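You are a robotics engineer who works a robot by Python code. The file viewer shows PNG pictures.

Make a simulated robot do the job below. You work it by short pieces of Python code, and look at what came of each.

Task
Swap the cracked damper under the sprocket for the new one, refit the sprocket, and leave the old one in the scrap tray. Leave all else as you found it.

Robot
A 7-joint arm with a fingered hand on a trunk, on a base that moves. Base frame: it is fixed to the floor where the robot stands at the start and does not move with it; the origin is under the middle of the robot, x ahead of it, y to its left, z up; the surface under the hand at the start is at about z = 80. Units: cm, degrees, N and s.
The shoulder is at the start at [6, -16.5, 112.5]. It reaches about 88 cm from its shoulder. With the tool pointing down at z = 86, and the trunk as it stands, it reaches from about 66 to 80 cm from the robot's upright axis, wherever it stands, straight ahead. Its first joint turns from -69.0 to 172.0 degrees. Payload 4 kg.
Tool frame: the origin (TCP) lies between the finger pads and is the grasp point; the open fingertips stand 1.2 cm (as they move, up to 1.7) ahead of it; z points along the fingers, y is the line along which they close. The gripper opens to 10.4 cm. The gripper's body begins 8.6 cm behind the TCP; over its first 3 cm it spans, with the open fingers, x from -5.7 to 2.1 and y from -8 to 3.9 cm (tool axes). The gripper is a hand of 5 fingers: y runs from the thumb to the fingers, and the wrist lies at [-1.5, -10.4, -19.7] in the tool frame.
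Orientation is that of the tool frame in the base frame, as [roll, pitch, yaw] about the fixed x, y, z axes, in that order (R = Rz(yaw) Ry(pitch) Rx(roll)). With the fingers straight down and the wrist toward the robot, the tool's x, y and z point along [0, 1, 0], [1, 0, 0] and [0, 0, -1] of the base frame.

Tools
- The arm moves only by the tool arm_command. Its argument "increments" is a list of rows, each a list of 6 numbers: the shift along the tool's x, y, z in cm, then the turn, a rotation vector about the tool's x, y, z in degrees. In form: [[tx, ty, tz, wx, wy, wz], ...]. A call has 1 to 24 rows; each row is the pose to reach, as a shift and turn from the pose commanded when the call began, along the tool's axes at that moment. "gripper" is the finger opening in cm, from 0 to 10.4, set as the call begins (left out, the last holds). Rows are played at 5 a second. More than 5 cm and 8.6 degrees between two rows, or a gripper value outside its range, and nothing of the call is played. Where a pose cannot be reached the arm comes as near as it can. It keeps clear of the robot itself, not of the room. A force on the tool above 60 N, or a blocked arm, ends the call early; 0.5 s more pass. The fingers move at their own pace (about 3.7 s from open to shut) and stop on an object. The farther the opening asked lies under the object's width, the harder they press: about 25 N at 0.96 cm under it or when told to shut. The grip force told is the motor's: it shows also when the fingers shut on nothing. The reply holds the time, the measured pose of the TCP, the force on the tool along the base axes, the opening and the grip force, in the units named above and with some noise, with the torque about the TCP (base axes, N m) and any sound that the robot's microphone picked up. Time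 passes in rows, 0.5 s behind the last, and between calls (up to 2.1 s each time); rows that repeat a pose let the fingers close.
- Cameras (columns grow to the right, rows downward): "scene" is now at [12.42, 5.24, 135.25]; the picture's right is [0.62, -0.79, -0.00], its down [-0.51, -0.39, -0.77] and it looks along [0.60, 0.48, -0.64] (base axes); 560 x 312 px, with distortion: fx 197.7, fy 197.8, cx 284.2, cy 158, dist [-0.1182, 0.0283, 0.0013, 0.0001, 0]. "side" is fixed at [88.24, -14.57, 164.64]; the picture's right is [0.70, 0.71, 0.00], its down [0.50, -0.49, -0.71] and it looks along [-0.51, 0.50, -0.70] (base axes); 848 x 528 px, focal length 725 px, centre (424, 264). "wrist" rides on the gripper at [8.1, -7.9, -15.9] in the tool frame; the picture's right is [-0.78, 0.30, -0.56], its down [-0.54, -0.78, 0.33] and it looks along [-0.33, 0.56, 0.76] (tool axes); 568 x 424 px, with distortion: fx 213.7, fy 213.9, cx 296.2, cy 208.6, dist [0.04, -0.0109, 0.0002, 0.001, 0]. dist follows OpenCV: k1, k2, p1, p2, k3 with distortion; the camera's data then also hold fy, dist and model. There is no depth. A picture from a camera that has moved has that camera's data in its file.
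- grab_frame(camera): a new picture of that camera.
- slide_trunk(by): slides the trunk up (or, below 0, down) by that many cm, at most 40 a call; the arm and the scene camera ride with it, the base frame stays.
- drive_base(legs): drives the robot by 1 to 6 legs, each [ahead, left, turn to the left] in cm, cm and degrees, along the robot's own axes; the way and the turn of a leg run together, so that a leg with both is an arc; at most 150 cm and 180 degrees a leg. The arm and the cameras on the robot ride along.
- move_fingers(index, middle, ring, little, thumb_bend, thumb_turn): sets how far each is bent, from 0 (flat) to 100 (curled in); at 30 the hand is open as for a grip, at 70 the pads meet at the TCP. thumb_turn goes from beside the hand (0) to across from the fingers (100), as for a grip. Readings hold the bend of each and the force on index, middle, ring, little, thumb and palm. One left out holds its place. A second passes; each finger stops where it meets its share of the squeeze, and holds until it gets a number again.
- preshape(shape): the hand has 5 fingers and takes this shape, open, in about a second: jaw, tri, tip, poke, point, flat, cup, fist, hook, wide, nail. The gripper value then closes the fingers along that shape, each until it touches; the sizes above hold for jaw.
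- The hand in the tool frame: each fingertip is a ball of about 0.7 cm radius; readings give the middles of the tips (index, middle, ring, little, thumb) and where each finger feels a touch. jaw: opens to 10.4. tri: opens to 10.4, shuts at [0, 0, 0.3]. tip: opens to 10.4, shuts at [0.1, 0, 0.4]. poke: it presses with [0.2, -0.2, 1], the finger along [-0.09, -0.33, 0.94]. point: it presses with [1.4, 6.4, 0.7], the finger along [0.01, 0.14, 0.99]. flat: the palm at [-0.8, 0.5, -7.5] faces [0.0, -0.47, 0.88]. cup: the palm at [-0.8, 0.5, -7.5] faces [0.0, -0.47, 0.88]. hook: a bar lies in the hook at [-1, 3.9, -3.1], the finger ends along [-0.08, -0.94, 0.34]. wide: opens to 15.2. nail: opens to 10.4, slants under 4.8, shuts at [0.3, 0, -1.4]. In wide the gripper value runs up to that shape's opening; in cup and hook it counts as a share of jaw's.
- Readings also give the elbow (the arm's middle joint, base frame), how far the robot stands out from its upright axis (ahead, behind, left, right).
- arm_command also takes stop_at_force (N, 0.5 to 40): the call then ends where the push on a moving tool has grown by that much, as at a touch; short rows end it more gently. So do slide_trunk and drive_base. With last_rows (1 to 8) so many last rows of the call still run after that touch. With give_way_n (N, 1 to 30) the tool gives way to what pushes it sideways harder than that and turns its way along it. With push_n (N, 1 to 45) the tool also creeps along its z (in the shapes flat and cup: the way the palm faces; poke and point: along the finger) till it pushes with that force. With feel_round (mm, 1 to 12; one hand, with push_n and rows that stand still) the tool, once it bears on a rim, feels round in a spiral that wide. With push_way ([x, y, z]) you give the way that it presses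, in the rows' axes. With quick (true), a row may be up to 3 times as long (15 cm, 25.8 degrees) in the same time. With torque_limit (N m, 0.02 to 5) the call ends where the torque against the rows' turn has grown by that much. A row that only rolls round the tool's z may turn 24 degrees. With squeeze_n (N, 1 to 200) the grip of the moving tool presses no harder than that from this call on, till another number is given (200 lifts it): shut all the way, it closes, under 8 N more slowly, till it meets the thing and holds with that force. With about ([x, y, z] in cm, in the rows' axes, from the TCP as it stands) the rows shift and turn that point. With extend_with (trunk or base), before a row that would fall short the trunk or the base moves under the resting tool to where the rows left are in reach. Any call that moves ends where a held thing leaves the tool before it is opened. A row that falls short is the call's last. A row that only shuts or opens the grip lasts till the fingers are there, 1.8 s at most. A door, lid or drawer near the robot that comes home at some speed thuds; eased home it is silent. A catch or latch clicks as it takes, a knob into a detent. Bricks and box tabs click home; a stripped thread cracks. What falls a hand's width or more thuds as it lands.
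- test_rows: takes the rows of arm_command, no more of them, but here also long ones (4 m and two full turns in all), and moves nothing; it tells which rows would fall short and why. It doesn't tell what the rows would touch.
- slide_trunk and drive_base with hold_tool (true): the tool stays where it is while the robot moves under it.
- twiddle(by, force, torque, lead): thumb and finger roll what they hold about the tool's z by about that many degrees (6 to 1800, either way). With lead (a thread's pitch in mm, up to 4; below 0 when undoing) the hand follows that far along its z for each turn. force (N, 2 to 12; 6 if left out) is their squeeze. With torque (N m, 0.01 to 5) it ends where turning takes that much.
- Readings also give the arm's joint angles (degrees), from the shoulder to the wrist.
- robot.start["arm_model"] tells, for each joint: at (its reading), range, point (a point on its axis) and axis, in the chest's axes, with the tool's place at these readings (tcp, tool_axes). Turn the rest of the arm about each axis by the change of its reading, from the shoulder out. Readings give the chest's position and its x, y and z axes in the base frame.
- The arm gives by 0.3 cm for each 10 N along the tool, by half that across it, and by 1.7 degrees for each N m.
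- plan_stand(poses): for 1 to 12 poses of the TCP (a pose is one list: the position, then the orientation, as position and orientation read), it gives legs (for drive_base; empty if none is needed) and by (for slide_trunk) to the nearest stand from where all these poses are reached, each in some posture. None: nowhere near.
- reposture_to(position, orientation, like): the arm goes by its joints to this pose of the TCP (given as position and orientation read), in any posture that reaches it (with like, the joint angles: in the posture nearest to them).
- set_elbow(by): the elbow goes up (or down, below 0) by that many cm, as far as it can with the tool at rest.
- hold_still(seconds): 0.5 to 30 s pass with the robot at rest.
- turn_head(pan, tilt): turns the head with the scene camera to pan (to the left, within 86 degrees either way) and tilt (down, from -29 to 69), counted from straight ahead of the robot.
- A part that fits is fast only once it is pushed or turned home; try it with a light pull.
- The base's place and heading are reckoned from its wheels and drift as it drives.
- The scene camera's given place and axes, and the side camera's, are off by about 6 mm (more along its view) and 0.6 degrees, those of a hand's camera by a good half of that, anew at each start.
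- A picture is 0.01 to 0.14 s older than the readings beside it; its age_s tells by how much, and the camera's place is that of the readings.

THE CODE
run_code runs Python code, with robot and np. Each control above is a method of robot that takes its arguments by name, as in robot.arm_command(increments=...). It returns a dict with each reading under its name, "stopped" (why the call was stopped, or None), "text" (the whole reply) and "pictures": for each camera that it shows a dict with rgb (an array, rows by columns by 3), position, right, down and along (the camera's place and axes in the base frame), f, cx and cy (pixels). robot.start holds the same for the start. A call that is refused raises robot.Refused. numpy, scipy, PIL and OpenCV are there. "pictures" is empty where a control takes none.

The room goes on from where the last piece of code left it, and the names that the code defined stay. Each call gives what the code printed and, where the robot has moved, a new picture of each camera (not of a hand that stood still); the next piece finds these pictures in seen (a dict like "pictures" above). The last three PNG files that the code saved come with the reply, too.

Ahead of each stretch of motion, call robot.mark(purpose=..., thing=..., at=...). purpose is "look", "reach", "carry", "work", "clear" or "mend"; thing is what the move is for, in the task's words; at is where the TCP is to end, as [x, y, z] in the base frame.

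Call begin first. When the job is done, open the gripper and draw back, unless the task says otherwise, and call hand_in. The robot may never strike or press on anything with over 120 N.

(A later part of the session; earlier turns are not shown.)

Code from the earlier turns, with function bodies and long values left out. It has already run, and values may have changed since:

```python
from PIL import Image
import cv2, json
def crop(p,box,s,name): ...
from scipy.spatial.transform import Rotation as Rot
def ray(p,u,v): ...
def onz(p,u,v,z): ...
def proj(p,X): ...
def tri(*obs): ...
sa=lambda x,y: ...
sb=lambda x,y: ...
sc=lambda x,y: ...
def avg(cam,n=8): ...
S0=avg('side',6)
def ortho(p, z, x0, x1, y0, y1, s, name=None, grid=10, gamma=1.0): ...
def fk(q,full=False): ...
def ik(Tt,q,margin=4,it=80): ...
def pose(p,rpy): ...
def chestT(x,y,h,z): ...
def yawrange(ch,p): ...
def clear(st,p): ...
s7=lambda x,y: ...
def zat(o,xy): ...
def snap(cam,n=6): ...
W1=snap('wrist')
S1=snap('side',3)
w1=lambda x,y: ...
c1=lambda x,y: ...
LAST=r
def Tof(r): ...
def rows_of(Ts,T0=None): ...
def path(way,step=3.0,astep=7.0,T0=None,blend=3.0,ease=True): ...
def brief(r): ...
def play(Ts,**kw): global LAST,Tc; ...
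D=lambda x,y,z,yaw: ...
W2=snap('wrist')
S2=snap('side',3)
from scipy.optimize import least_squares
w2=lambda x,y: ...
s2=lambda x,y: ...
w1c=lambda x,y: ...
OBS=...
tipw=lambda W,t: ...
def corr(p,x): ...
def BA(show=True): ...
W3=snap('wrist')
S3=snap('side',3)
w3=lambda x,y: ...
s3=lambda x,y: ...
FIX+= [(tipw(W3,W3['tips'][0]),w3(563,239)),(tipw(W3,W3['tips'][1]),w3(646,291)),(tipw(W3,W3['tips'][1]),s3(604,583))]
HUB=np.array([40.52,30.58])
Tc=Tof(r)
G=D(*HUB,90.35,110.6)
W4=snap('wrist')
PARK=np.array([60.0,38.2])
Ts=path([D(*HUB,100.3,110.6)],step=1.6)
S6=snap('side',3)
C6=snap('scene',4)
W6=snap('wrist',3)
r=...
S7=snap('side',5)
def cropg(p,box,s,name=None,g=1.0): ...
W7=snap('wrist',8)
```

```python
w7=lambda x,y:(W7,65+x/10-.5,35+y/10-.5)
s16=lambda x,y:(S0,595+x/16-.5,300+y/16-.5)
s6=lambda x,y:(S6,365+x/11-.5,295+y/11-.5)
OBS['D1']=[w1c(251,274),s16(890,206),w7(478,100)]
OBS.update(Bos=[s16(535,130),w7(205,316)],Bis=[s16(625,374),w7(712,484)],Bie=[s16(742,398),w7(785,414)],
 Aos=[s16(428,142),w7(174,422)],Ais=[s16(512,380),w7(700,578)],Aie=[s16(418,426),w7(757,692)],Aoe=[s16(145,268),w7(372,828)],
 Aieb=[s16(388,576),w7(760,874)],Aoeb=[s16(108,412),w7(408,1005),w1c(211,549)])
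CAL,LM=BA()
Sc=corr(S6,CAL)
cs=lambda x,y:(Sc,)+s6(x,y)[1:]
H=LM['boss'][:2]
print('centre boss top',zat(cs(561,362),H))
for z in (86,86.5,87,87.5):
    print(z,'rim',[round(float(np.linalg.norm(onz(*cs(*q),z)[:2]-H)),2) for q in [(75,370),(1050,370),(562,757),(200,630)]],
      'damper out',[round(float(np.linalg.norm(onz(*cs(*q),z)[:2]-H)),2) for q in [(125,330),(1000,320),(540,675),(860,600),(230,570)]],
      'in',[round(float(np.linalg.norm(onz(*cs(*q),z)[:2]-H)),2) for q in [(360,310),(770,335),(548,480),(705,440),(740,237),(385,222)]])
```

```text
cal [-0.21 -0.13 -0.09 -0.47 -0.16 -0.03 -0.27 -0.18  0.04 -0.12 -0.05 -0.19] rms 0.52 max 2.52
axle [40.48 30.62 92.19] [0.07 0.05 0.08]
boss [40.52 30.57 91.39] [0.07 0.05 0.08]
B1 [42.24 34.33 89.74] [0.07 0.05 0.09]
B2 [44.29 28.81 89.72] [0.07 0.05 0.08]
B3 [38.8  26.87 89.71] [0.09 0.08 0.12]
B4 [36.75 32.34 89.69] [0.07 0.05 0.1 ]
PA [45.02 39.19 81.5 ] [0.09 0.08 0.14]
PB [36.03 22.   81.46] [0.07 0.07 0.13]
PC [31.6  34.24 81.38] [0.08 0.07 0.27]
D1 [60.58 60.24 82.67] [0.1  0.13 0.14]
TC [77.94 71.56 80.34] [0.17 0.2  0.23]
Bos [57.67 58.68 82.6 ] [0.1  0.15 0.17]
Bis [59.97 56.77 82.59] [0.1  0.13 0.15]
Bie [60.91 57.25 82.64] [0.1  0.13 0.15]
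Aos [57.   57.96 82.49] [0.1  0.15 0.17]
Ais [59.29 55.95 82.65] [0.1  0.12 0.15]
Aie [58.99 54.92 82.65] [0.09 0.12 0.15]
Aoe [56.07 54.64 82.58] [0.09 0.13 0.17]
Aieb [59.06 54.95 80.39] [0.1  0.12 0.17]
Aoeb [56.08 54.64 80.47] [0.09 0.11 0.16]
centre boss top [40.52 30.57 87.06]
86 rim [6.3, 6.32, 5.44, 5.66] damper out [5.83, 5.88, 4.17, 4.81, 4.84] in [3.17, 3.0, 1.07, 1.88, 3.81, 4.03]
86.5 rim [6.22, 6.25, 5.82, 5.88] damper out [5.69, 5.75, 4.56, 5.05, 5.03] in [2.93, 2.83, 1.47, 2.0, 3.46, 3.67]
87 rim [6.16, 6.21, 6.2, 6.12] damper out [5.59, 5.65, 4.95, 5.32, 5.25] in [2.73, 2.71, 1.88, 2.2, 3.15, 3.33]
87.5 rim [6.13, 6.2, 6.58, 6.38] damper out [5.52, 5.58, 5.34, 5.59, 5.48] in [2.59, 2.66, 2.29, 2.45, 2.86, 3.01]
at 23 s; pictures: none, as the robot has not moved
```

```python
def toolplane(p,T,x,s=40,y0=-8,y1=8,z0=-9,z1=2.5,g=.7):
    ys=np.arange(y0,y1,1/s);zs=np.arange(z0,z1,1/s)
    ZZ,YY=np.meshgrid(zs,ys,indexing='ij')
    X=np.stack([np.full(YY.size,x),YY.ravel(),ZZ.ravel()],1)@T[:3,:3].T+T[:3,3]
    uv=proj(corr(p,CAL),X).astype(np.float32)
    im=cv2.remap((255*(p['rgb']/255.)**g).astype(np.uint8),uv[:,0].reshape(YY.shape),uv[:,1].reshape(YY.shape),cv2.INTER_CUBIC)
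    ov=im.copy()
    for y in range(int(y0),int(y1)+1): cv2.line(ov,(int((y-y0)*s),0),(int((y-y0)*s),im.shape[0]),(255,255,0),1)
    for z in range(int(z0),int(z1)+1): cv2.line(ov,(0,int((z-z0)*s)),(im.shape[1],int((z-z0)*s)),(255,255,0),1)
    im=cv2.addWeighted(im,.75,ov,.25,0)
    for y in range(int(y0),int(y1)+1): cv2.putText(im,str(y),(int((y-y0)*s)+2,12),0,.4,(255,255,0),1)
    for z in range(int(z0)+1,int(z1)+1): cv2.putText(im,str(z),(2,int((z-z0)*s)-2),0,.4,(255,255,0),1)
    return im
rows_=[np.hstack([toolplane(W,W['T'],0),toolplane(S_,W['T'],0)]) for W,S_ in ((W1,S1),(W2,S2),(W3,S3),(W6,S6))]
Image.fromarray(np.vstack(rows_[:2])).save('a.png');Image.fromarray(np.vstack(rows_[2:])).save('b.png')
def intool(W,o1,o2):
    X,e=tri((corr(o1[0],CAL),)+o1[1:],(corr(o2[0],CAL),)+o2[1:]);return (np.linalg.inv(W['T'])@np.r_[X,1])[:3].round(2),e
def onx(W,o,x):
    p=corr(o[0],CAL);o_,d=ray(p,*o[1:]);Ti=np.linalg.inv(W['T']);o_=Ti[:3,:3]@o_+Ti[:3,3];d=Ti[:3,:3]@d
    return (o_+d*(x-o_[0])/d[0]).round(2)
w4=lambda x,y:(W4,200+x/6-.5,170+y/6-.5)
for x in (.6,.9,1.2): print(x,onx(W2,w2(617,783),x),onx(W3,w3(457,738),x),onx(W4,w4(482,662),x))
for x in (-.3,-.6,-.9): print(x,onx(W2,s2(399,537),x),onx(W3,s3(259,394),x))
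```

```text
0.6 [ 0.6  -4.97 -1.03] [ 0.6  -4.39 -1.57] [ 0.6  -3.63 -1.87]
0.9 [ 0.9  -5.09 -1.63] [ 0.9  -4.54 -2.16] [ 0.9  -3.82 -2.48]
1.2 [ 1.2  -5.22 -2.24] [ 1.2  -4.69 -2.76] [ 1.2  -4.01 -3.08]
-0.3 [-0.3  -5.15 -1.64] [-0.3  -4.81 -1.1 ]
-0.6 [-0.6  -4.98 -1.98] [-0.6  -4.64 -1.47]
-0.9 [-0.9  -4.81 -2.31] [-0.9  -4.47 -1.84]
at 23 s; pictures: a.png, b.png
```

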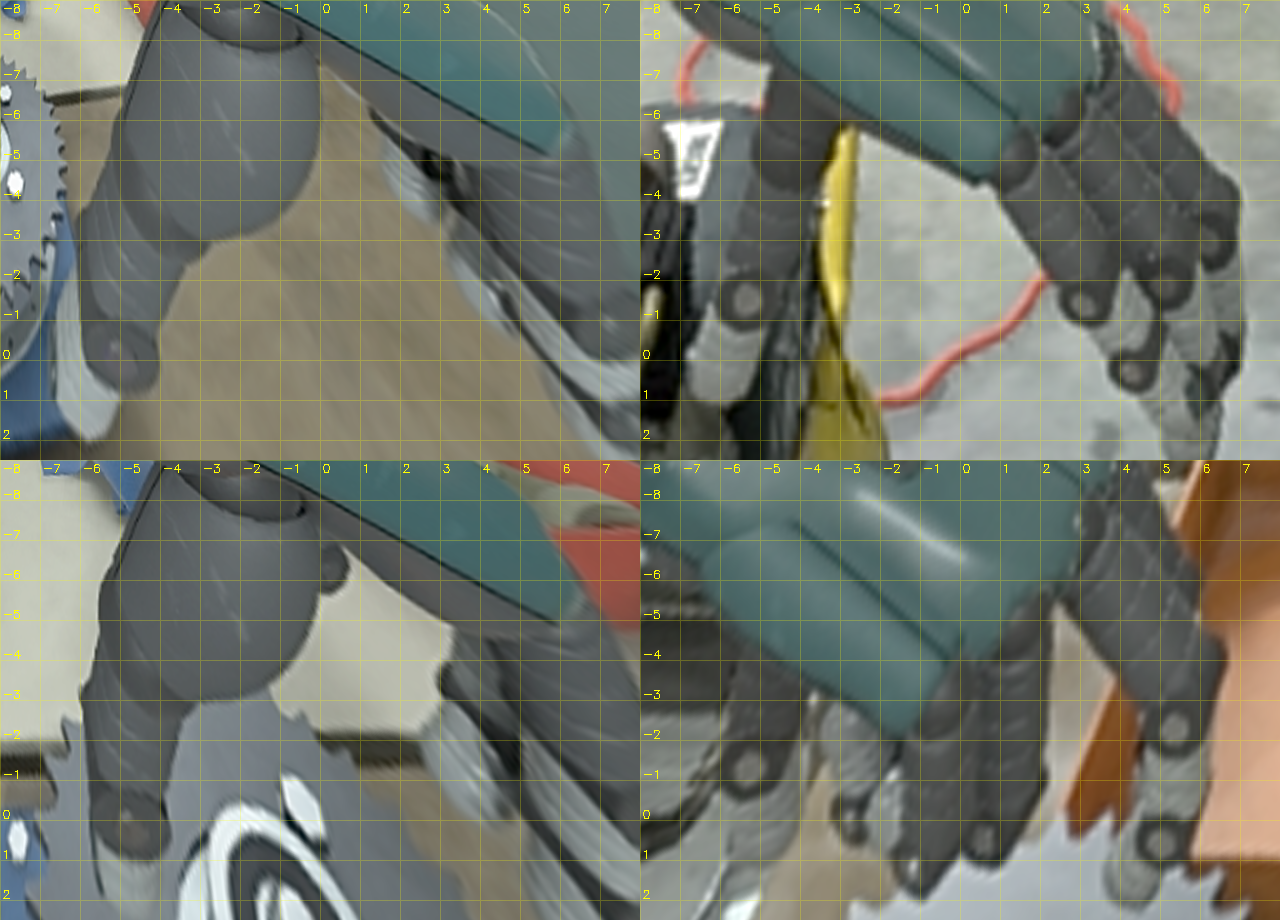

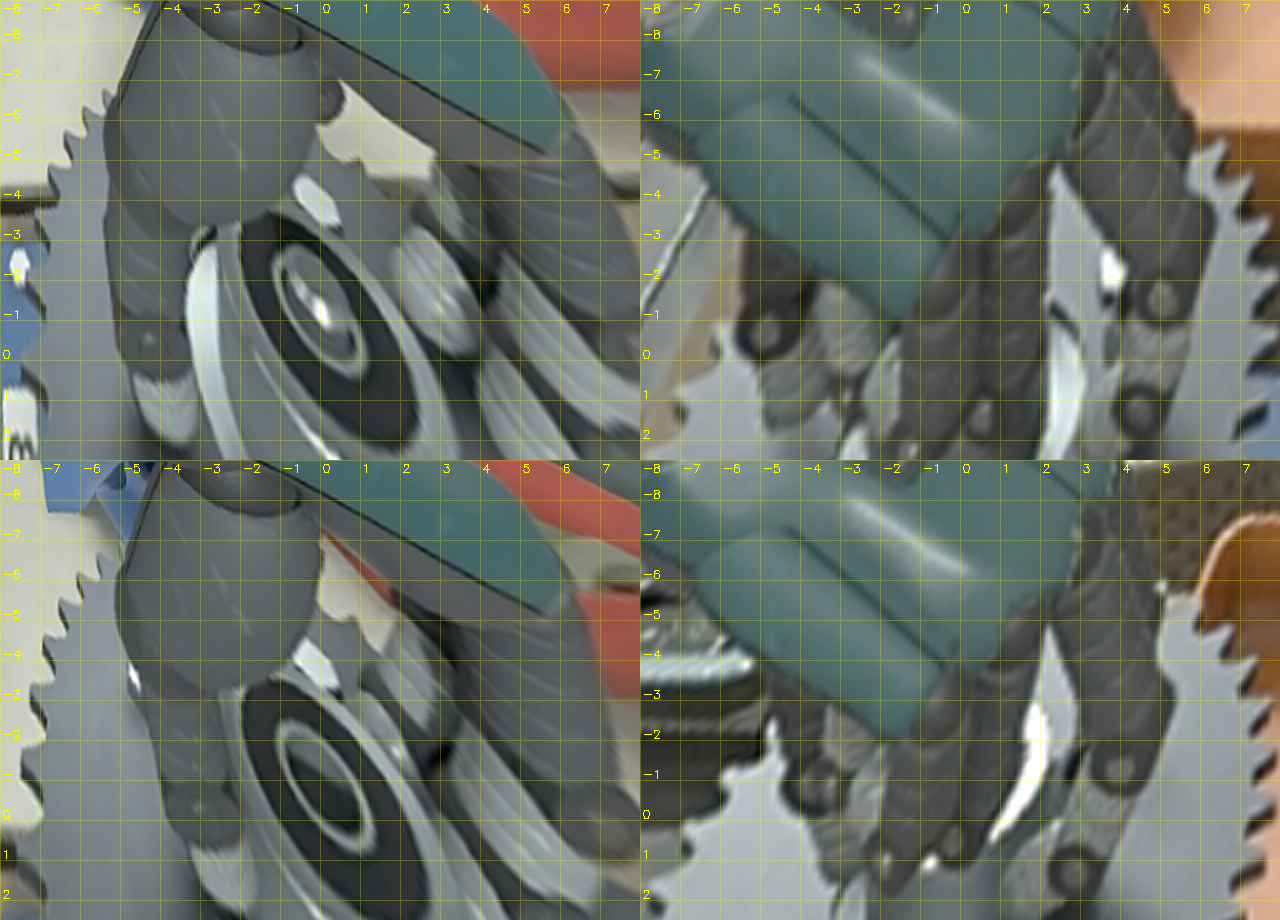

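```python
def GP(xy,z,az,tilt,at=(0,0,0)):
    """tool pose with y along azimuth az, top of the hand leaned outward by tilt; tool point `at` lies at (xy,z)"""
    R=Rot.from_euler('xyz',[180,0,az+90],degrees=True).as_matrix()@Rot.from_euler('x',tilt,degrees=True).as_matrix()
    T=np.eye(4);T[:3,:3]=R;T[:3,3]=np.r_[xy,z]-R@np.array(at);return T
e=lambda a:np.array([np.cos(np.radians(a)),np.sin(np.radians(a))])
mi=(LM['Ais']+LM['Bis'])/2;mo=(LM['Aos']+LM['Bos'])/2;ch_=LM['D1']-LM['Aoe']
print(mi,mo,np.degrees(np.arctan2(*(mo-mi)[1::-1])),np.degrees(np.arctan2(ch_[1],ch_[0]))+90,np.linalg.norm(mo-mi))
print(GP([0,0],0,0,8)[:3,1])
Tn=GP((mi+mo)[:2]/2,82.3,140,8,(0,-2,0));Th=GP(H+4.1*e(110.5),87.7,110.5,8,(0,-2,0));Tt=GP([36.7,48.7],83,110.5,8,(0,-2,0))
up=lambda T,d:np.block([[T[:3,:3],(T[:3,3]+np.array([0,0,d] if np.isscalar(d) else d))[:,None]],[np.zeros((1,3)),np.ones((1,1))]])
pl=lambda T:[float(v) for v in np.r_[T[:3,3],Rot.from_matrix(T[:3,:3]).as_euler('xyz',degrees=True)]]
print(robot.test_rows(increments=rows_of([up(Tc,12),up(Th,10),Th,up(Th,8),up(Tt,10),Tt,up(Tt,8),up(Tn,8),Tn]))['text'])
print(robot.plan_stand(poses=[pl(T) for T in (Th,Tt,Tn,up(Tn,8),up(Th,8),G,up(G,10))])['text'])
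for st in [(-9.8,35.5,27),(-9.8,35.5,35),(-9.8,35.5,42),(-7,36,32)]:
  for z in (106,112.5):
    Ci=np.linalg.inv(chestT(*st,z))
    print(st,z,[ (ok,q.round().tolist()) for q,ok in [ik(Ci@T,LAST['joint angles'],it=150) for T in (Tn,Th,up(G,10))]])
```

```text
[59.62750037 56.36367393 82.61907327] [57.33231794 58.3178922  82.54332215] 139.58748079894778 141.09908696010774 3.0153888020626756
[ 9.90268069e-01 -2.19883682e-16 -1.39173101e-01]
would fall short: row 8, 9 (row 8: the arm is stretched; short by 2.2 cm and 3.0 degrees; no clear posture reaches the last pose from here; it does with the base 10.0 cm ahead and 0.0 to the left; it does with the tool turned by [23.0, -19.0, 4.0] degrees about the base axes; with extend_with the robot looks for a place from which the rows are in reach)
fingertips at the last pose, as now bent (base frame): [[54.7, 59.4, 81.4], [55.8, 60.7, 81.4], [58.1, 60.9, 88.6], [58.9, 61.8, 89.2], [58.8, 56.9, 82.1]]
legs: [[7.5, 0.0, 0.0], [0.0, 0.0, 60.0]]
by: 0.0
(-9.8, 35.5, 27) 106 [(False, [92.0, -13.0, -72.0, 6.0, 97.0, -99.0, -126.0]), (True, [65.0, 69.0, -56.0, 112.0, 106.0, -82.0, -43.0]), (True, [74.0, 79.0, -43.0, 129.0, 78.0, -95.0, 51.0])]
(-9.8, 35.5, 27) 112.5 [(False, [82.0, 1.0, -72.0, 6.0, 98.0, -90.0, -114.0]), (True, [58.0, 69.0, -60.0, 112.0, 101.0, -74.0, -47.0]), (True, [64.0, 84.0, -47.0, 134.0, 70.0, -83.0, 54.0])]
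(-9.8, 35.5, 35) 106 [(False, [86.0, 12.0, -69.0, 7.0, 96.0, -98.0, -109.0]), (True, [60.0, 83.0, -53.0, 116.0, 110.0, -77.0, -45.0]), (True, [70.0, 95.0, -40.0, 132.0, 83.0, -88.0, 51.0])]
(-9.8, 35.5, 35) 112.5 [(False, [80.0, 12.0, -69.0, 7.0, 98.0, -92.0, -111.0]), (True, [53.0, 83.0, -58.0, 115.0, 106.0, -68.0, -49.0]), (True, [61.0, 101.0, -47.0, 137.0, 75.0, -73.0, 56.0])]
(-9.8, 35.5, 42) 106 [(True, [81.0, 30.0, -66.0, 31.0, 98.0, -97.0, -97.0]), (True, [55.0, 96.0, -53.0, 118.0, 115.0, -70.0, -49.0]), (True, [68.0, 111.0, -42.0, 134.0, 87.0, -80.0, 50.0])]
(-9.8, 35.5, 42) 112.5 [(True, [76.0, 28.0, -67.0, 25.0, 98.0, -92.0, -103.0]), (True, [48.0, 95.0, -59.0, 118.0, 112.0, -60.0, -53.0]), (True, [60.0, 117.0, -51.0, 139.0, 78.0, -64.0, 55.0])]
(-7, 36, 32) 106 [(True, [81.0, 19.0, -67.0, 32.0, 98.0, -96.0, -95.0]), (True, [60.0, 81.0, -53.0, 120.0, 109.0, -76.0, -41.0]), (True, [72.0, 92.0, -39.0, 136.0, 84.0, -91.0, 54.0])]
(-7, 36, 32) 112.5 [(True, [77.0, 17.0, -69.0, 27.0, 98.0, -91.0, -100.0]), (True, [54.0, 81.0, -58.0, 120.0, 103.0, -67.0, -45.0]), (False, [62.0, 98.0, -45.0, 140.0, 75.0, -77.0, 57.0])]
at 23 s; pictures: scene, wrist, side
```

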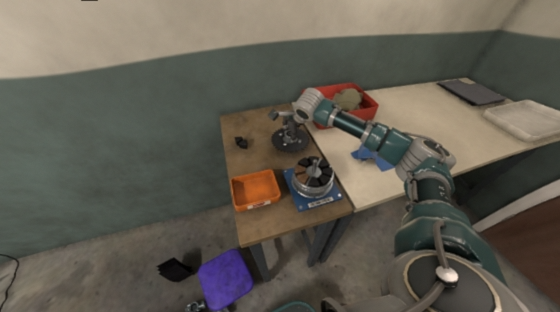

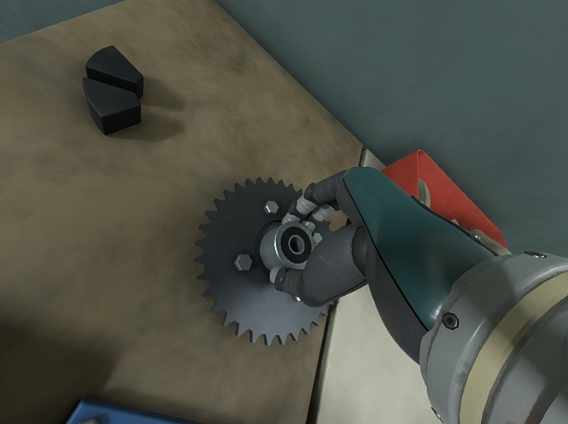

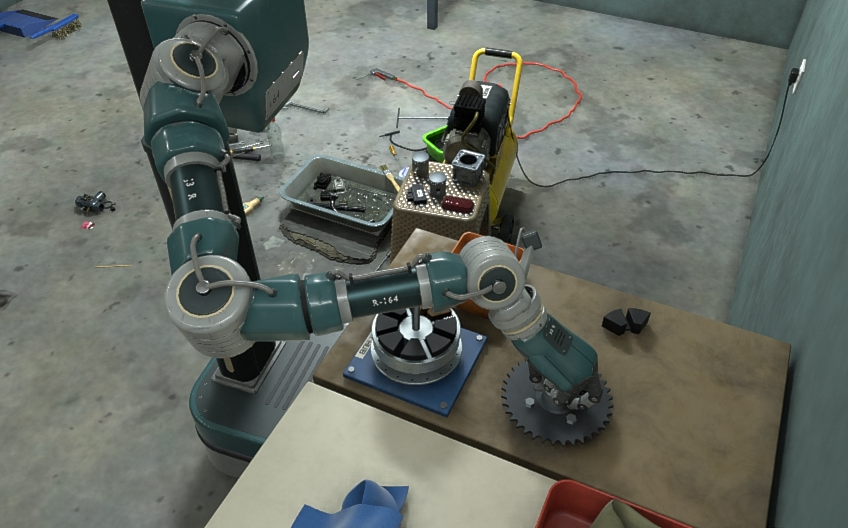

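```python
Tpark=Tc.copy()
robot.mark(purpose="clear",thing="sprocket",at=[60.2,37.9,89])
r=play([up(Tc,-.1)]*4,gripper=6.5)
W8=snap('wrist',3);W8['T']=Tof(r)
Tg=GP(H+4.3*e(110.5),94.0,110.5,6,(0,-2,0))
robot.mark(purpose="reach",thing="cracked damper",at=[float(v) for v in Tg[:3,3]])
Tm=GP([50,37],95.5,75,3)
Ts=path([up(Tc,6),Tm,Tg],step=3,astep=8,blend=2.5);print(len(Ts))
if r['finger_gap']>6: r=play(Ts)
W9=snap('wrist');W9['T']=Tof(r);W9['tips']=np.array(r['fingertips']);S9=snap('side',5)
cropg(W9,(190,190,350,340),7,'a.png',.75)
cropg(S9,(340,240,640,460),4,'b.png',.8)
```

```text
stopped: None
   time: 24.5
   position: [60.06, 37.91, 84.0]
   orientation: [180.0, 0.0, 110.4]
   ft_force: [0.8, -0.6, 1.9]
   mean force: [0.15, 0.26, 1.64]
   ft_torque: [0.04, -0.06, 0.01]
   finger_gap: 6.63
   finger_force: 0.0
   shape: tri
   bend: [42.0, 46.0, 98.0, 99.0, 44.0, 100.0]
   finger forces: [0.0, 2.1, 0.1, 0.1, 0.0, 0.1]
   fingertips: [[0.72, 4.4, 0.41], [-0.85, 3.79, 0.21], [-2.53, -0.6, -5.98], [-3.69, -0.86, -6.64], [-0.08, -4.27, 0.19]]
   touch: [-, [-1.21, 3.82, 1.15], -, -, -]
   joint angles: [58.1, 55.5, -58.9, 89.8, 49.5, -64.0, 40.1]
   elbow: [30.82, 7.66, 102.19]
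   joints allow a turn about the tool's z of: [130.0, -100.0]
   chest position: [-9.86, 35.4, 112.42]
15
stopped: None
   time: 28.0
   position: [38.21, 36.56, 93.74]
   orientation: [-173.9, 0.2, -159.7]
   ft_force: [0.0, 0.4, -0.2]
   ft_torque: [0.0, -0.03, -0.03]
   finger_gap: 6.64
   finger_force: 0.2
   shape: tri
   bend: [45.0, 45.0, 95.0, 96.0, 44.0, 99.0]
   finger forces: [0.0, 0.0, 0.0, 0.1, 0.0, 0.0]
   fingertips: [[0.88, 3.86, 0.44], [-0.89, 3.93, 0.4], [-2.56, -0.67, -5.61], [-3.58, -0.79, -6.24], [0.02, -3.91, 0.29]]
   joint angles: [60.0, 67.9, -49.7, 112.4, 105.0, -82.2, -42.3]
   elbow: [28.29, 1.63, 106.56]
   joints allow a turn about the tool's z of: [180.0, -150.0]
   chest position: [-9.89, 35.37, 112.41]
at 28 s; pictures: scene, wrist, side, a.png, b.png
```

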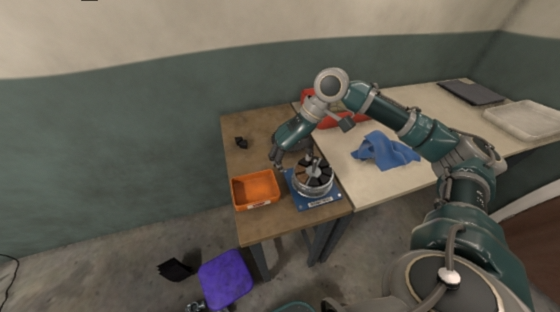

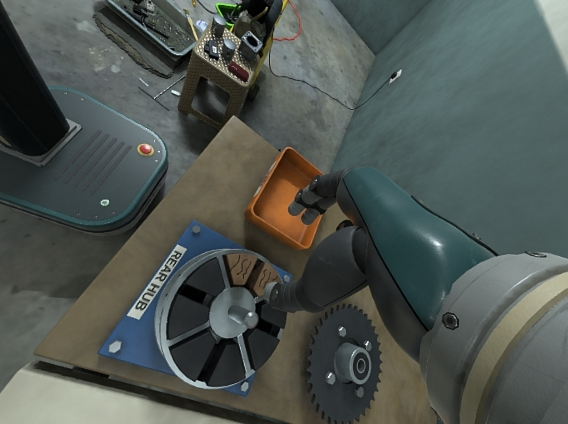

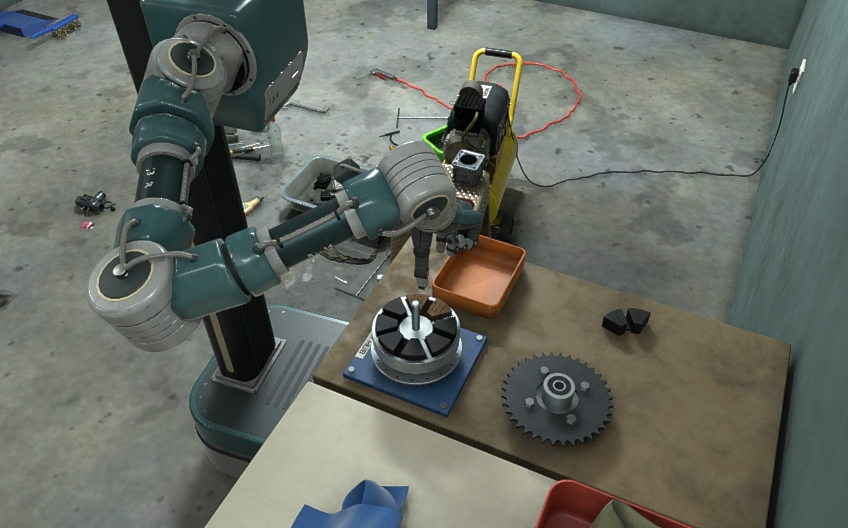

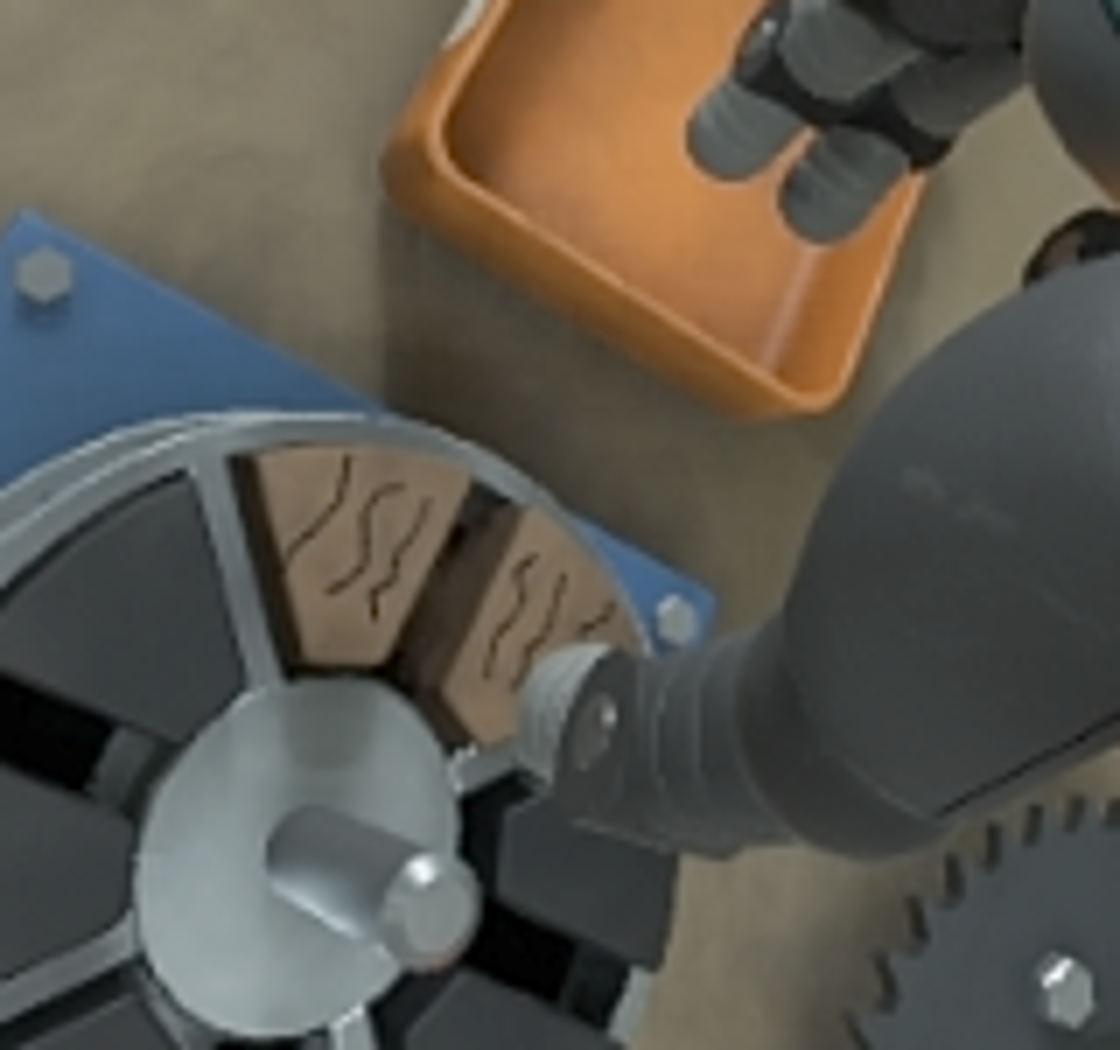

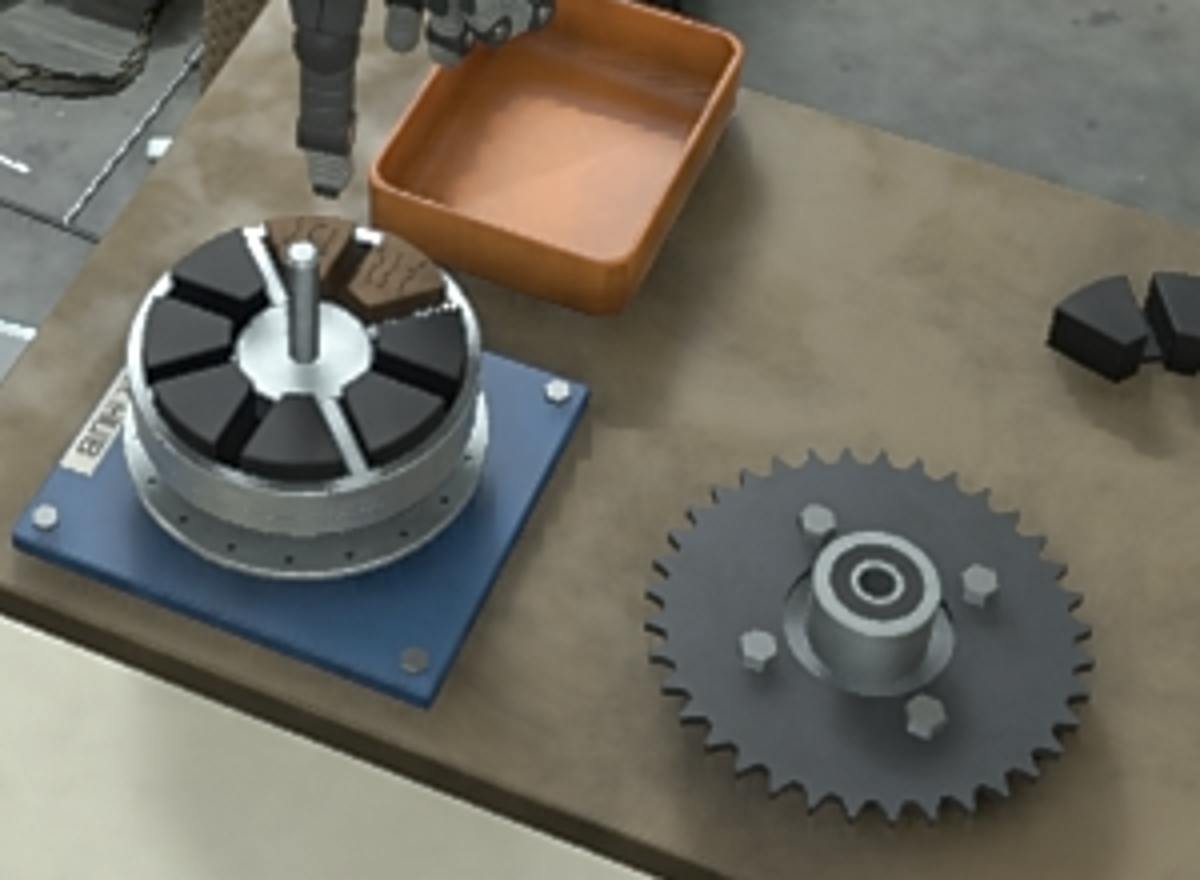

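```python
w9=lambda x,y:(W9,190+x/7-.5,190+y/7-.5)
cropg(S9,(365,285,470,380),11,'a.png',.7)
cropg(W9,(90,210,310,410),5,'b.png',.7)
W9c=corr(W9,CAL)
for n in ('axle','PA','PB','PC'): print(n,(proj(W9c,LM[n])[0]-190+.5)*7, proj(W9c,LM[n])[0])
Image.fromarray(np.hstack([ortho(W9c,z,33.5,47.5,23.6,37.6,55,grid=1,gamma=.7) for z in (87.0,87.75)])).save('c.png')
```

```text
axle [444.390385   913.03541273] [252.98434071 319.93363039]
PA [683.33992753 627.4897409 ] [287.11998965 279.14139156]
PB [-516.00644573 1115.00665901] [115.78479347 348.78666557]
PC [ 53.4561941  289.20415524] [197.13659916 230.81487932]
at 28 s; pictures: a.png, b.png, c.png
```

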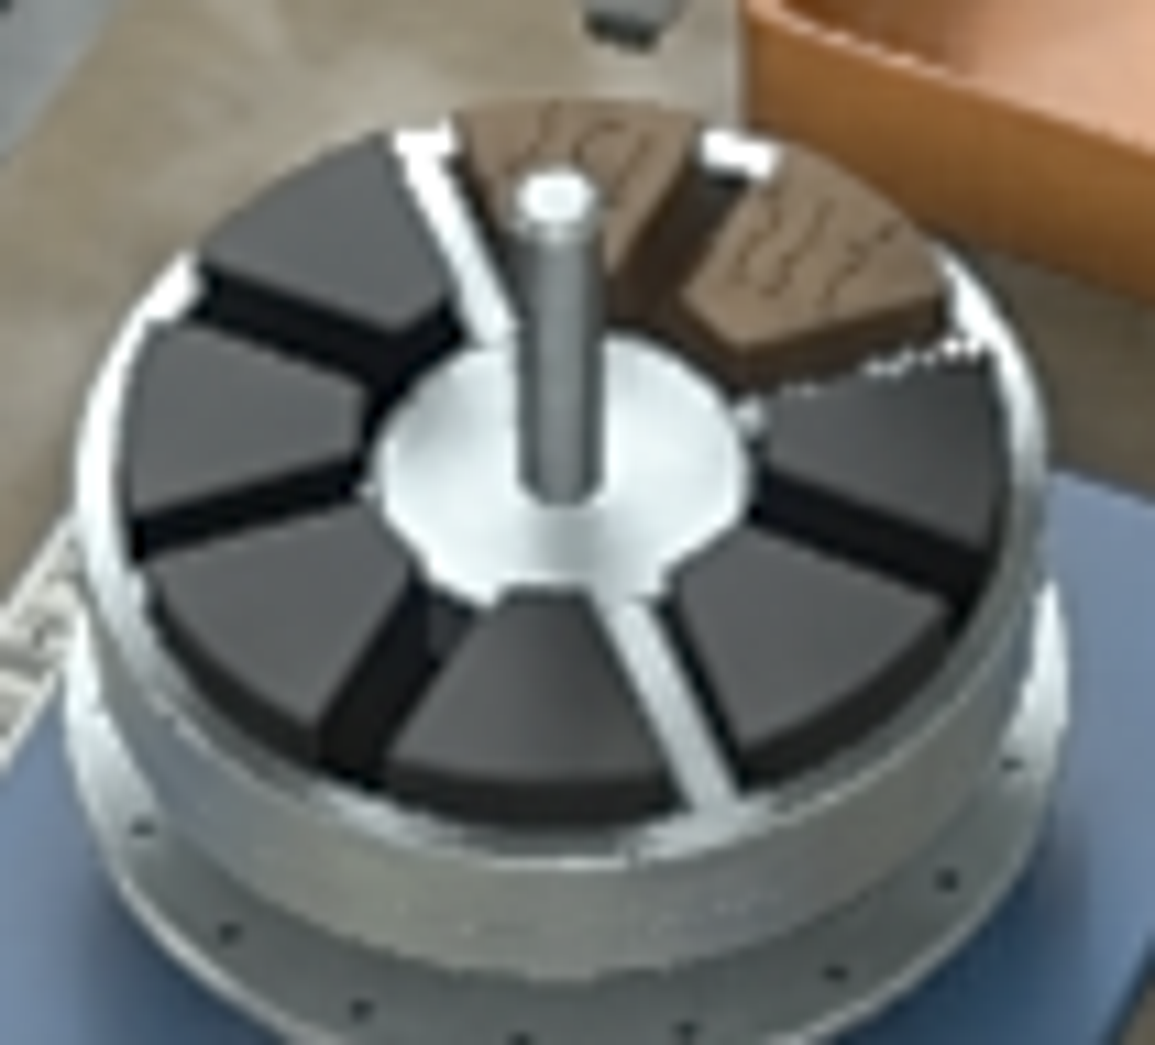

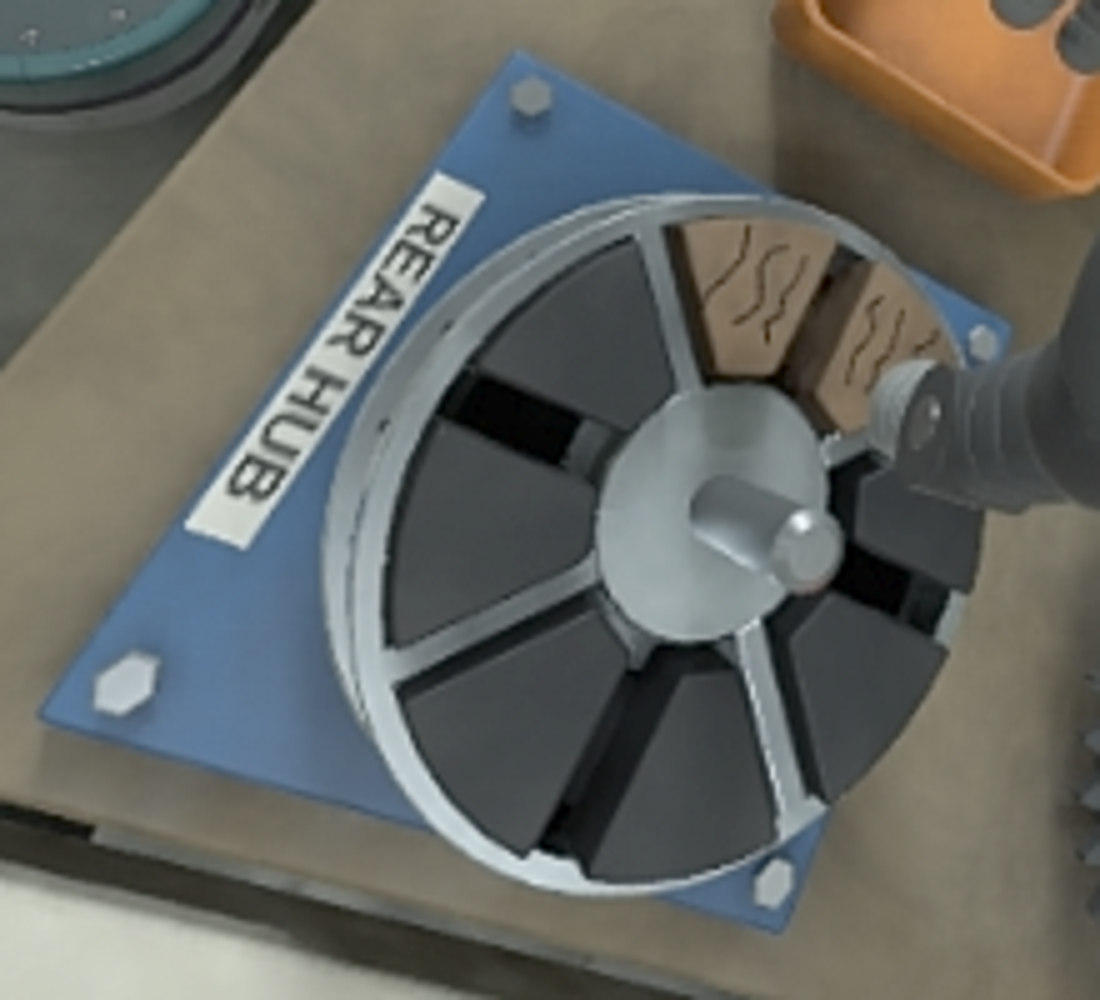

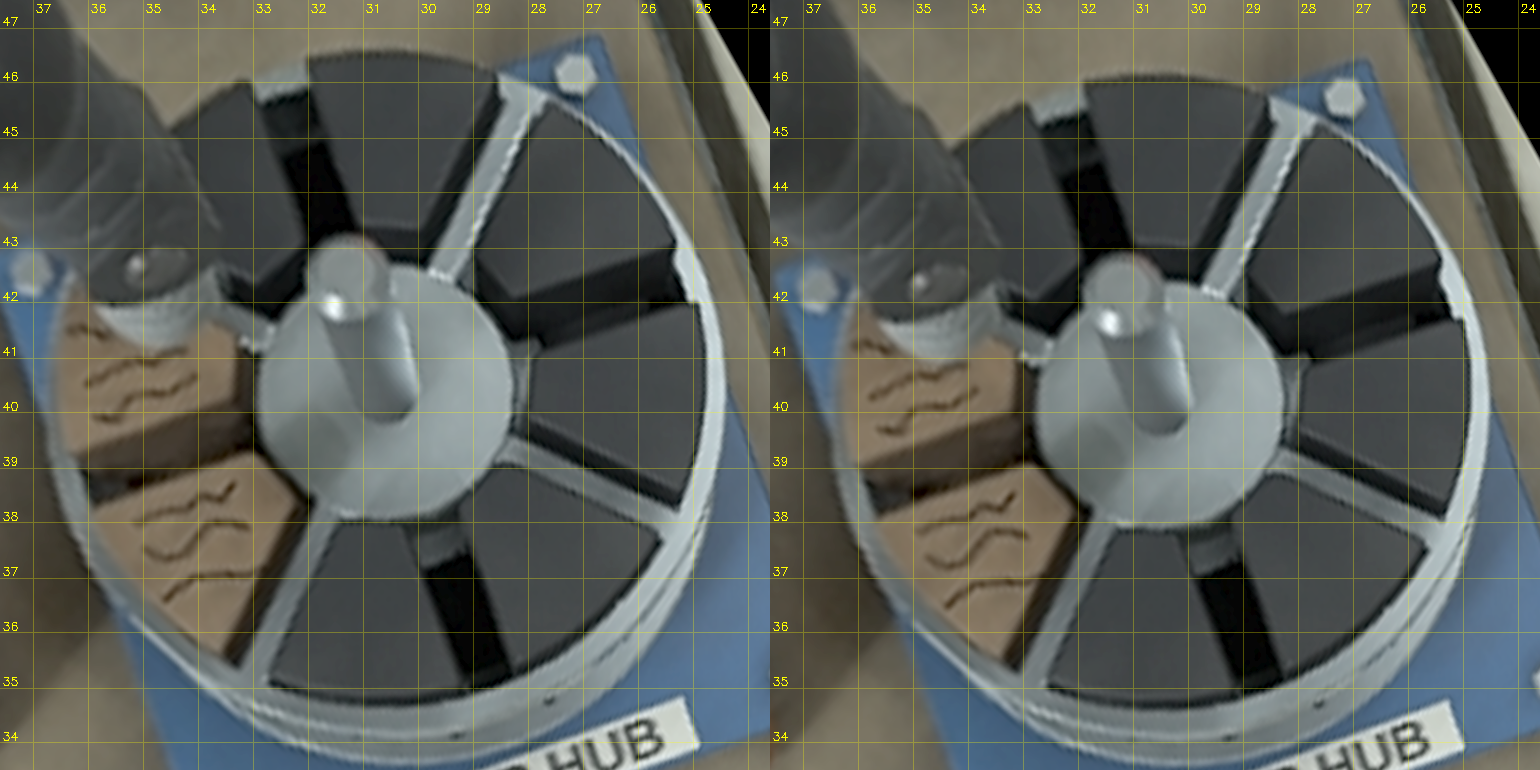

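```python
w9b=lambda x,y:(W9,90+x/5-.5,210+y/5-.5)
s9=lambda x,y:(S9,365+x/11-.5,285+y/11-.5)
OBS['axle'].append(w9(436,911));OBS['PA'].append(w9(677,620));OBS['PC'].append(w9(44,274));OBS['PB'].append(w9b(127,683))
OBS['PD']=[w9b(773,882),s7(724,978)]
OBS.update(oLoe=[w9(249,454),s9(452,106)],oLos=[w9(473,478),s9(697,119)],oRos=[w9(526,506),s9(790,147)],oRis=[w9(440,693),s9(680,297)],
  n1=[w9b(527,857),s9(318,730)],n2=[w9b(592,878),s9(385,760)],n3=[w9b(780,838),s9(675,772)],n4=[w9b(833,802),s9(742,750)],n5=[w9b(948,648),s9(950,607)],n6=[w9b(975,590),s9(992,560)],
  n7=[w9b(476,368),s9(197,262)],n8=[w9b(636,236),s9(388,128)],n9=[w9b(632,428),s9(392,332)],cb=[w9b(713,512),s9(561,472)])
FIX+=[(tipw(W9,W9['tips'][0]),w9(729,137)),(tipw(W9,W9['tips'][1]),w9(821,201))]
def BA(show=True,only=None):
    names=list(OBS);n=len(names)
    views=[]
    for k in names:
        for p,u,v in OBS[k]:
            if 'T' in p and not any(p is q for q in views): views.append(p)
    x0=np.r_[np.zeros(12),np.concatenate([tri(*OBS[k])[0] for k in names]),np.zeros(6*len(views))]
    def cam(p,x):
        q=corr(p,x)
        for j,w in enumerate(views):
            if w is p:
                d=x[12+3*n+6*j:18+3*n+6*j];q['position']=q['position']+d[:3];dR=Rot.from_rotvec(d[3:],degrees=True).as_matrix()
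                for k in ('right','down','along'): q[k]=dR@q[k]
        return q
    def res(x):
        e=[x[0:3]/.25,x[3:6]/.3,x[6:9]/.8,x[9:12]/.6,x[12+3*n:]/np.tile([.07,.07,.07,.1,.1,.1],len(views))]
        cc={}
        for i,k in enumerate(names):
            for p,u,v in OBS[k]:
                if id(p) not in cc: cc[id(p)]=cam(p,x)
                e.append((proj(cc[id(p)],x[12+3*i:15+3*i])[0]-[u,v])/(.5 if 'T' in p else .4))
        for X,(p,u,v) in FIX: e.append((proj(corr(p,x),X)[0]-[u,v])/.8)
        return np.concatenate(e)
    s=least_squares(res,x0)
    sd=np.sqrt(np.diag(np.linalg.inv(s.jac.T@s.jac)))
    print('cal',s.x[:12].round(2),'rms',np.sqrt(np.mean(s.fun**2)).round(2),'max',np.abs(s.fun).max().round(2))
    print(s.x[12+3*n:].reshape(-1,6).round(2))
    for i,k in enumerate(names): print(k,s.x[12+3*i:15+3*i].round(2),sd[12+3*i:15+3*i].round(2))
    return s.x[:12],{k:s.x[12+3*i:15+3*i] for i,k in enumerate(names)}
CAL,LM=BA()
```

```text
cal [-0.23 -0.09 -0.17 -0.15 -0.11 -0.09  0.23  0.    0.16 -0.28  0.18 -0.03] rms 0.57 max 2.7
[[ 0.02  0.01 -0.    0.02 -0.02  0.05]
 [-0.   -0.01  0.03  0.01 -0.04 -0.  ]
 [-0.03 -0.03  0.01  0.03  0.02 -0.05]
 [ 0.04  0.01 -0.01 -0.01 -0.07 -0.02]
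 [-0.04 -0.01 -0.05 -0.02  0.05  0.  ]]
axle [40.46 30.55 92.2 ] [0.06 0.05 0.09]
boss [40.47 30.52 91.42] [0.06 0.06 0.09]
B1 [42.19 34.28 89.74] [0.06 0.05 0.09]
B2 [44.24 28.77 89.72] [0.06 0.06 0.09]
B3 [38.76 26.8  89.74] [0.08 0.08 0.11]
B4 [36.68 32.28 89.72] [0.06 0.06 0.1 ]
PA [44.94 39.14 81.46] [0.07 0.07 0.14]
PB [35.92 21.94 81.45] [0.07 0.08 0.13]
PC [31.47 34.18 81.47] [0.07 0.07 0.18]
D1 [60.49 60.26 82.56] [0.12 0.14 0.15]
TC [77.83 71.6  80.13] [0.19 0.21 0.22]
Bos [57.57 58.69 82.49] [0.11 0.16 0.18]
Bis [59.88 56.79 82.48] [0.11 0.13 0.16]
Bie [60.82 57.27 82.53] [0.12 0.13 0.16]
Aos [56.89 57.97 82.39] [0.11 0.15 0.18]
Ais [59.2  55.97 82.54] [0.11 0.13 0.16]
Aie [58.9  54.93 82.55] [0.11 0.12 0.16]
Aoe [55.97 54.65 82.48] [0.1  0.13 0.18]
Aieb [58.96 54.96 80.27] [0.11 0.12 0.18]
Aoeb [55.97 54.65 80.35] [0.1  0.12 0.17]
PD [49.44 26.88 81.42] [0.08 0.07 0.13]
oLoe [35.52 33.27 88.02] [0.07 0.08 0.15]
oLos [38.06 35.42 88.15] [0.07 0.08 0.14]
oRos [39.09 35.97 87.89] [0.07 0.08 0.13]
oRis [40.05 33.06 88.07] [0.07 0.07 0.12]
n1 [41.81 25.01 87.92] [0.07 0.06 0.11]
n2 [42.85 25.36 88.01] [0.07 0.06 0.11]
n3 [45.37 27.64 87.93] [0.07 0.06 0.11]
n4 [45.76 28.55 87.97] [0.07 0.06 0.11]
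n5 [45.96 31.86 87.96] [0.07 0.06 0.11]
n6 [45.74 32.97 87.81] [0.07 0.06 0.11]
n7 [35.09 29.1  87.91] [0.07 0.07 0.14]
n8 [35.14 32.53 87.9 ] [0.07 0.08 0.15]
n9 [37.83 30.19 87.95] [0.07 0.07 0.13]
cb [40.46 30.42 87.11] [0.07 0.06 0.12]
at 28 s; pictures: none, as the robot has not moved
```

```python
H=np.array([40.45,30.52])
r=robot.move_fingers(index=70,middle=70,thumb_bend=45);LAST=r;brief(r)
W10=snap('wrist');W10['T']=Tof(r);W10['tips']=np.array(r['fingertips']);S10=snap('side',3);C10=snap('scene',5)
cropg(W10,(190,170,370,340),6,'a.png',.75)
cropg(C10,(255,105,355,205),10,'b.png',.8)
```

```text
stopped: None
   time: 29.3
   position: [38.23, 36.58, 93.74]
   orientation: [-174.1, -0.2, -159.6]
   ft_force: [-0.3, 0.0, 0.1]
   mean force: [-0.11, -0.1, -0.08]
   ft_torque: [0.01, 0.02, 0.01]
   finger_gap: 3.37
   finger_force: 0.0
   shape: fingers
   bend: [68.0, 70.0, 95.0, 96.0, 47.0, 100.0]
   finger forces: [0.1, 0.0, 0.1, 0.1, 0.1, 0.0]
   fingertips: [[0.62, 0.79, 0.46], [-1.12, 0.63, 0.43], [-2.56, -0.67, -5.61], [-3.58, -0.79, -6.24], [0.02, -3.91, 0.29]]
   joint angles: [60.0, 67.8, -49.7, 112.0, 105.3, -82.4, -42.4]
   elbow: [28.05, 1.89, 106.54]
   chest position: [-9.88, 35.37, 112.41]
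at 29 s; pictures: scene, wrist, side, a.png, b.png
```

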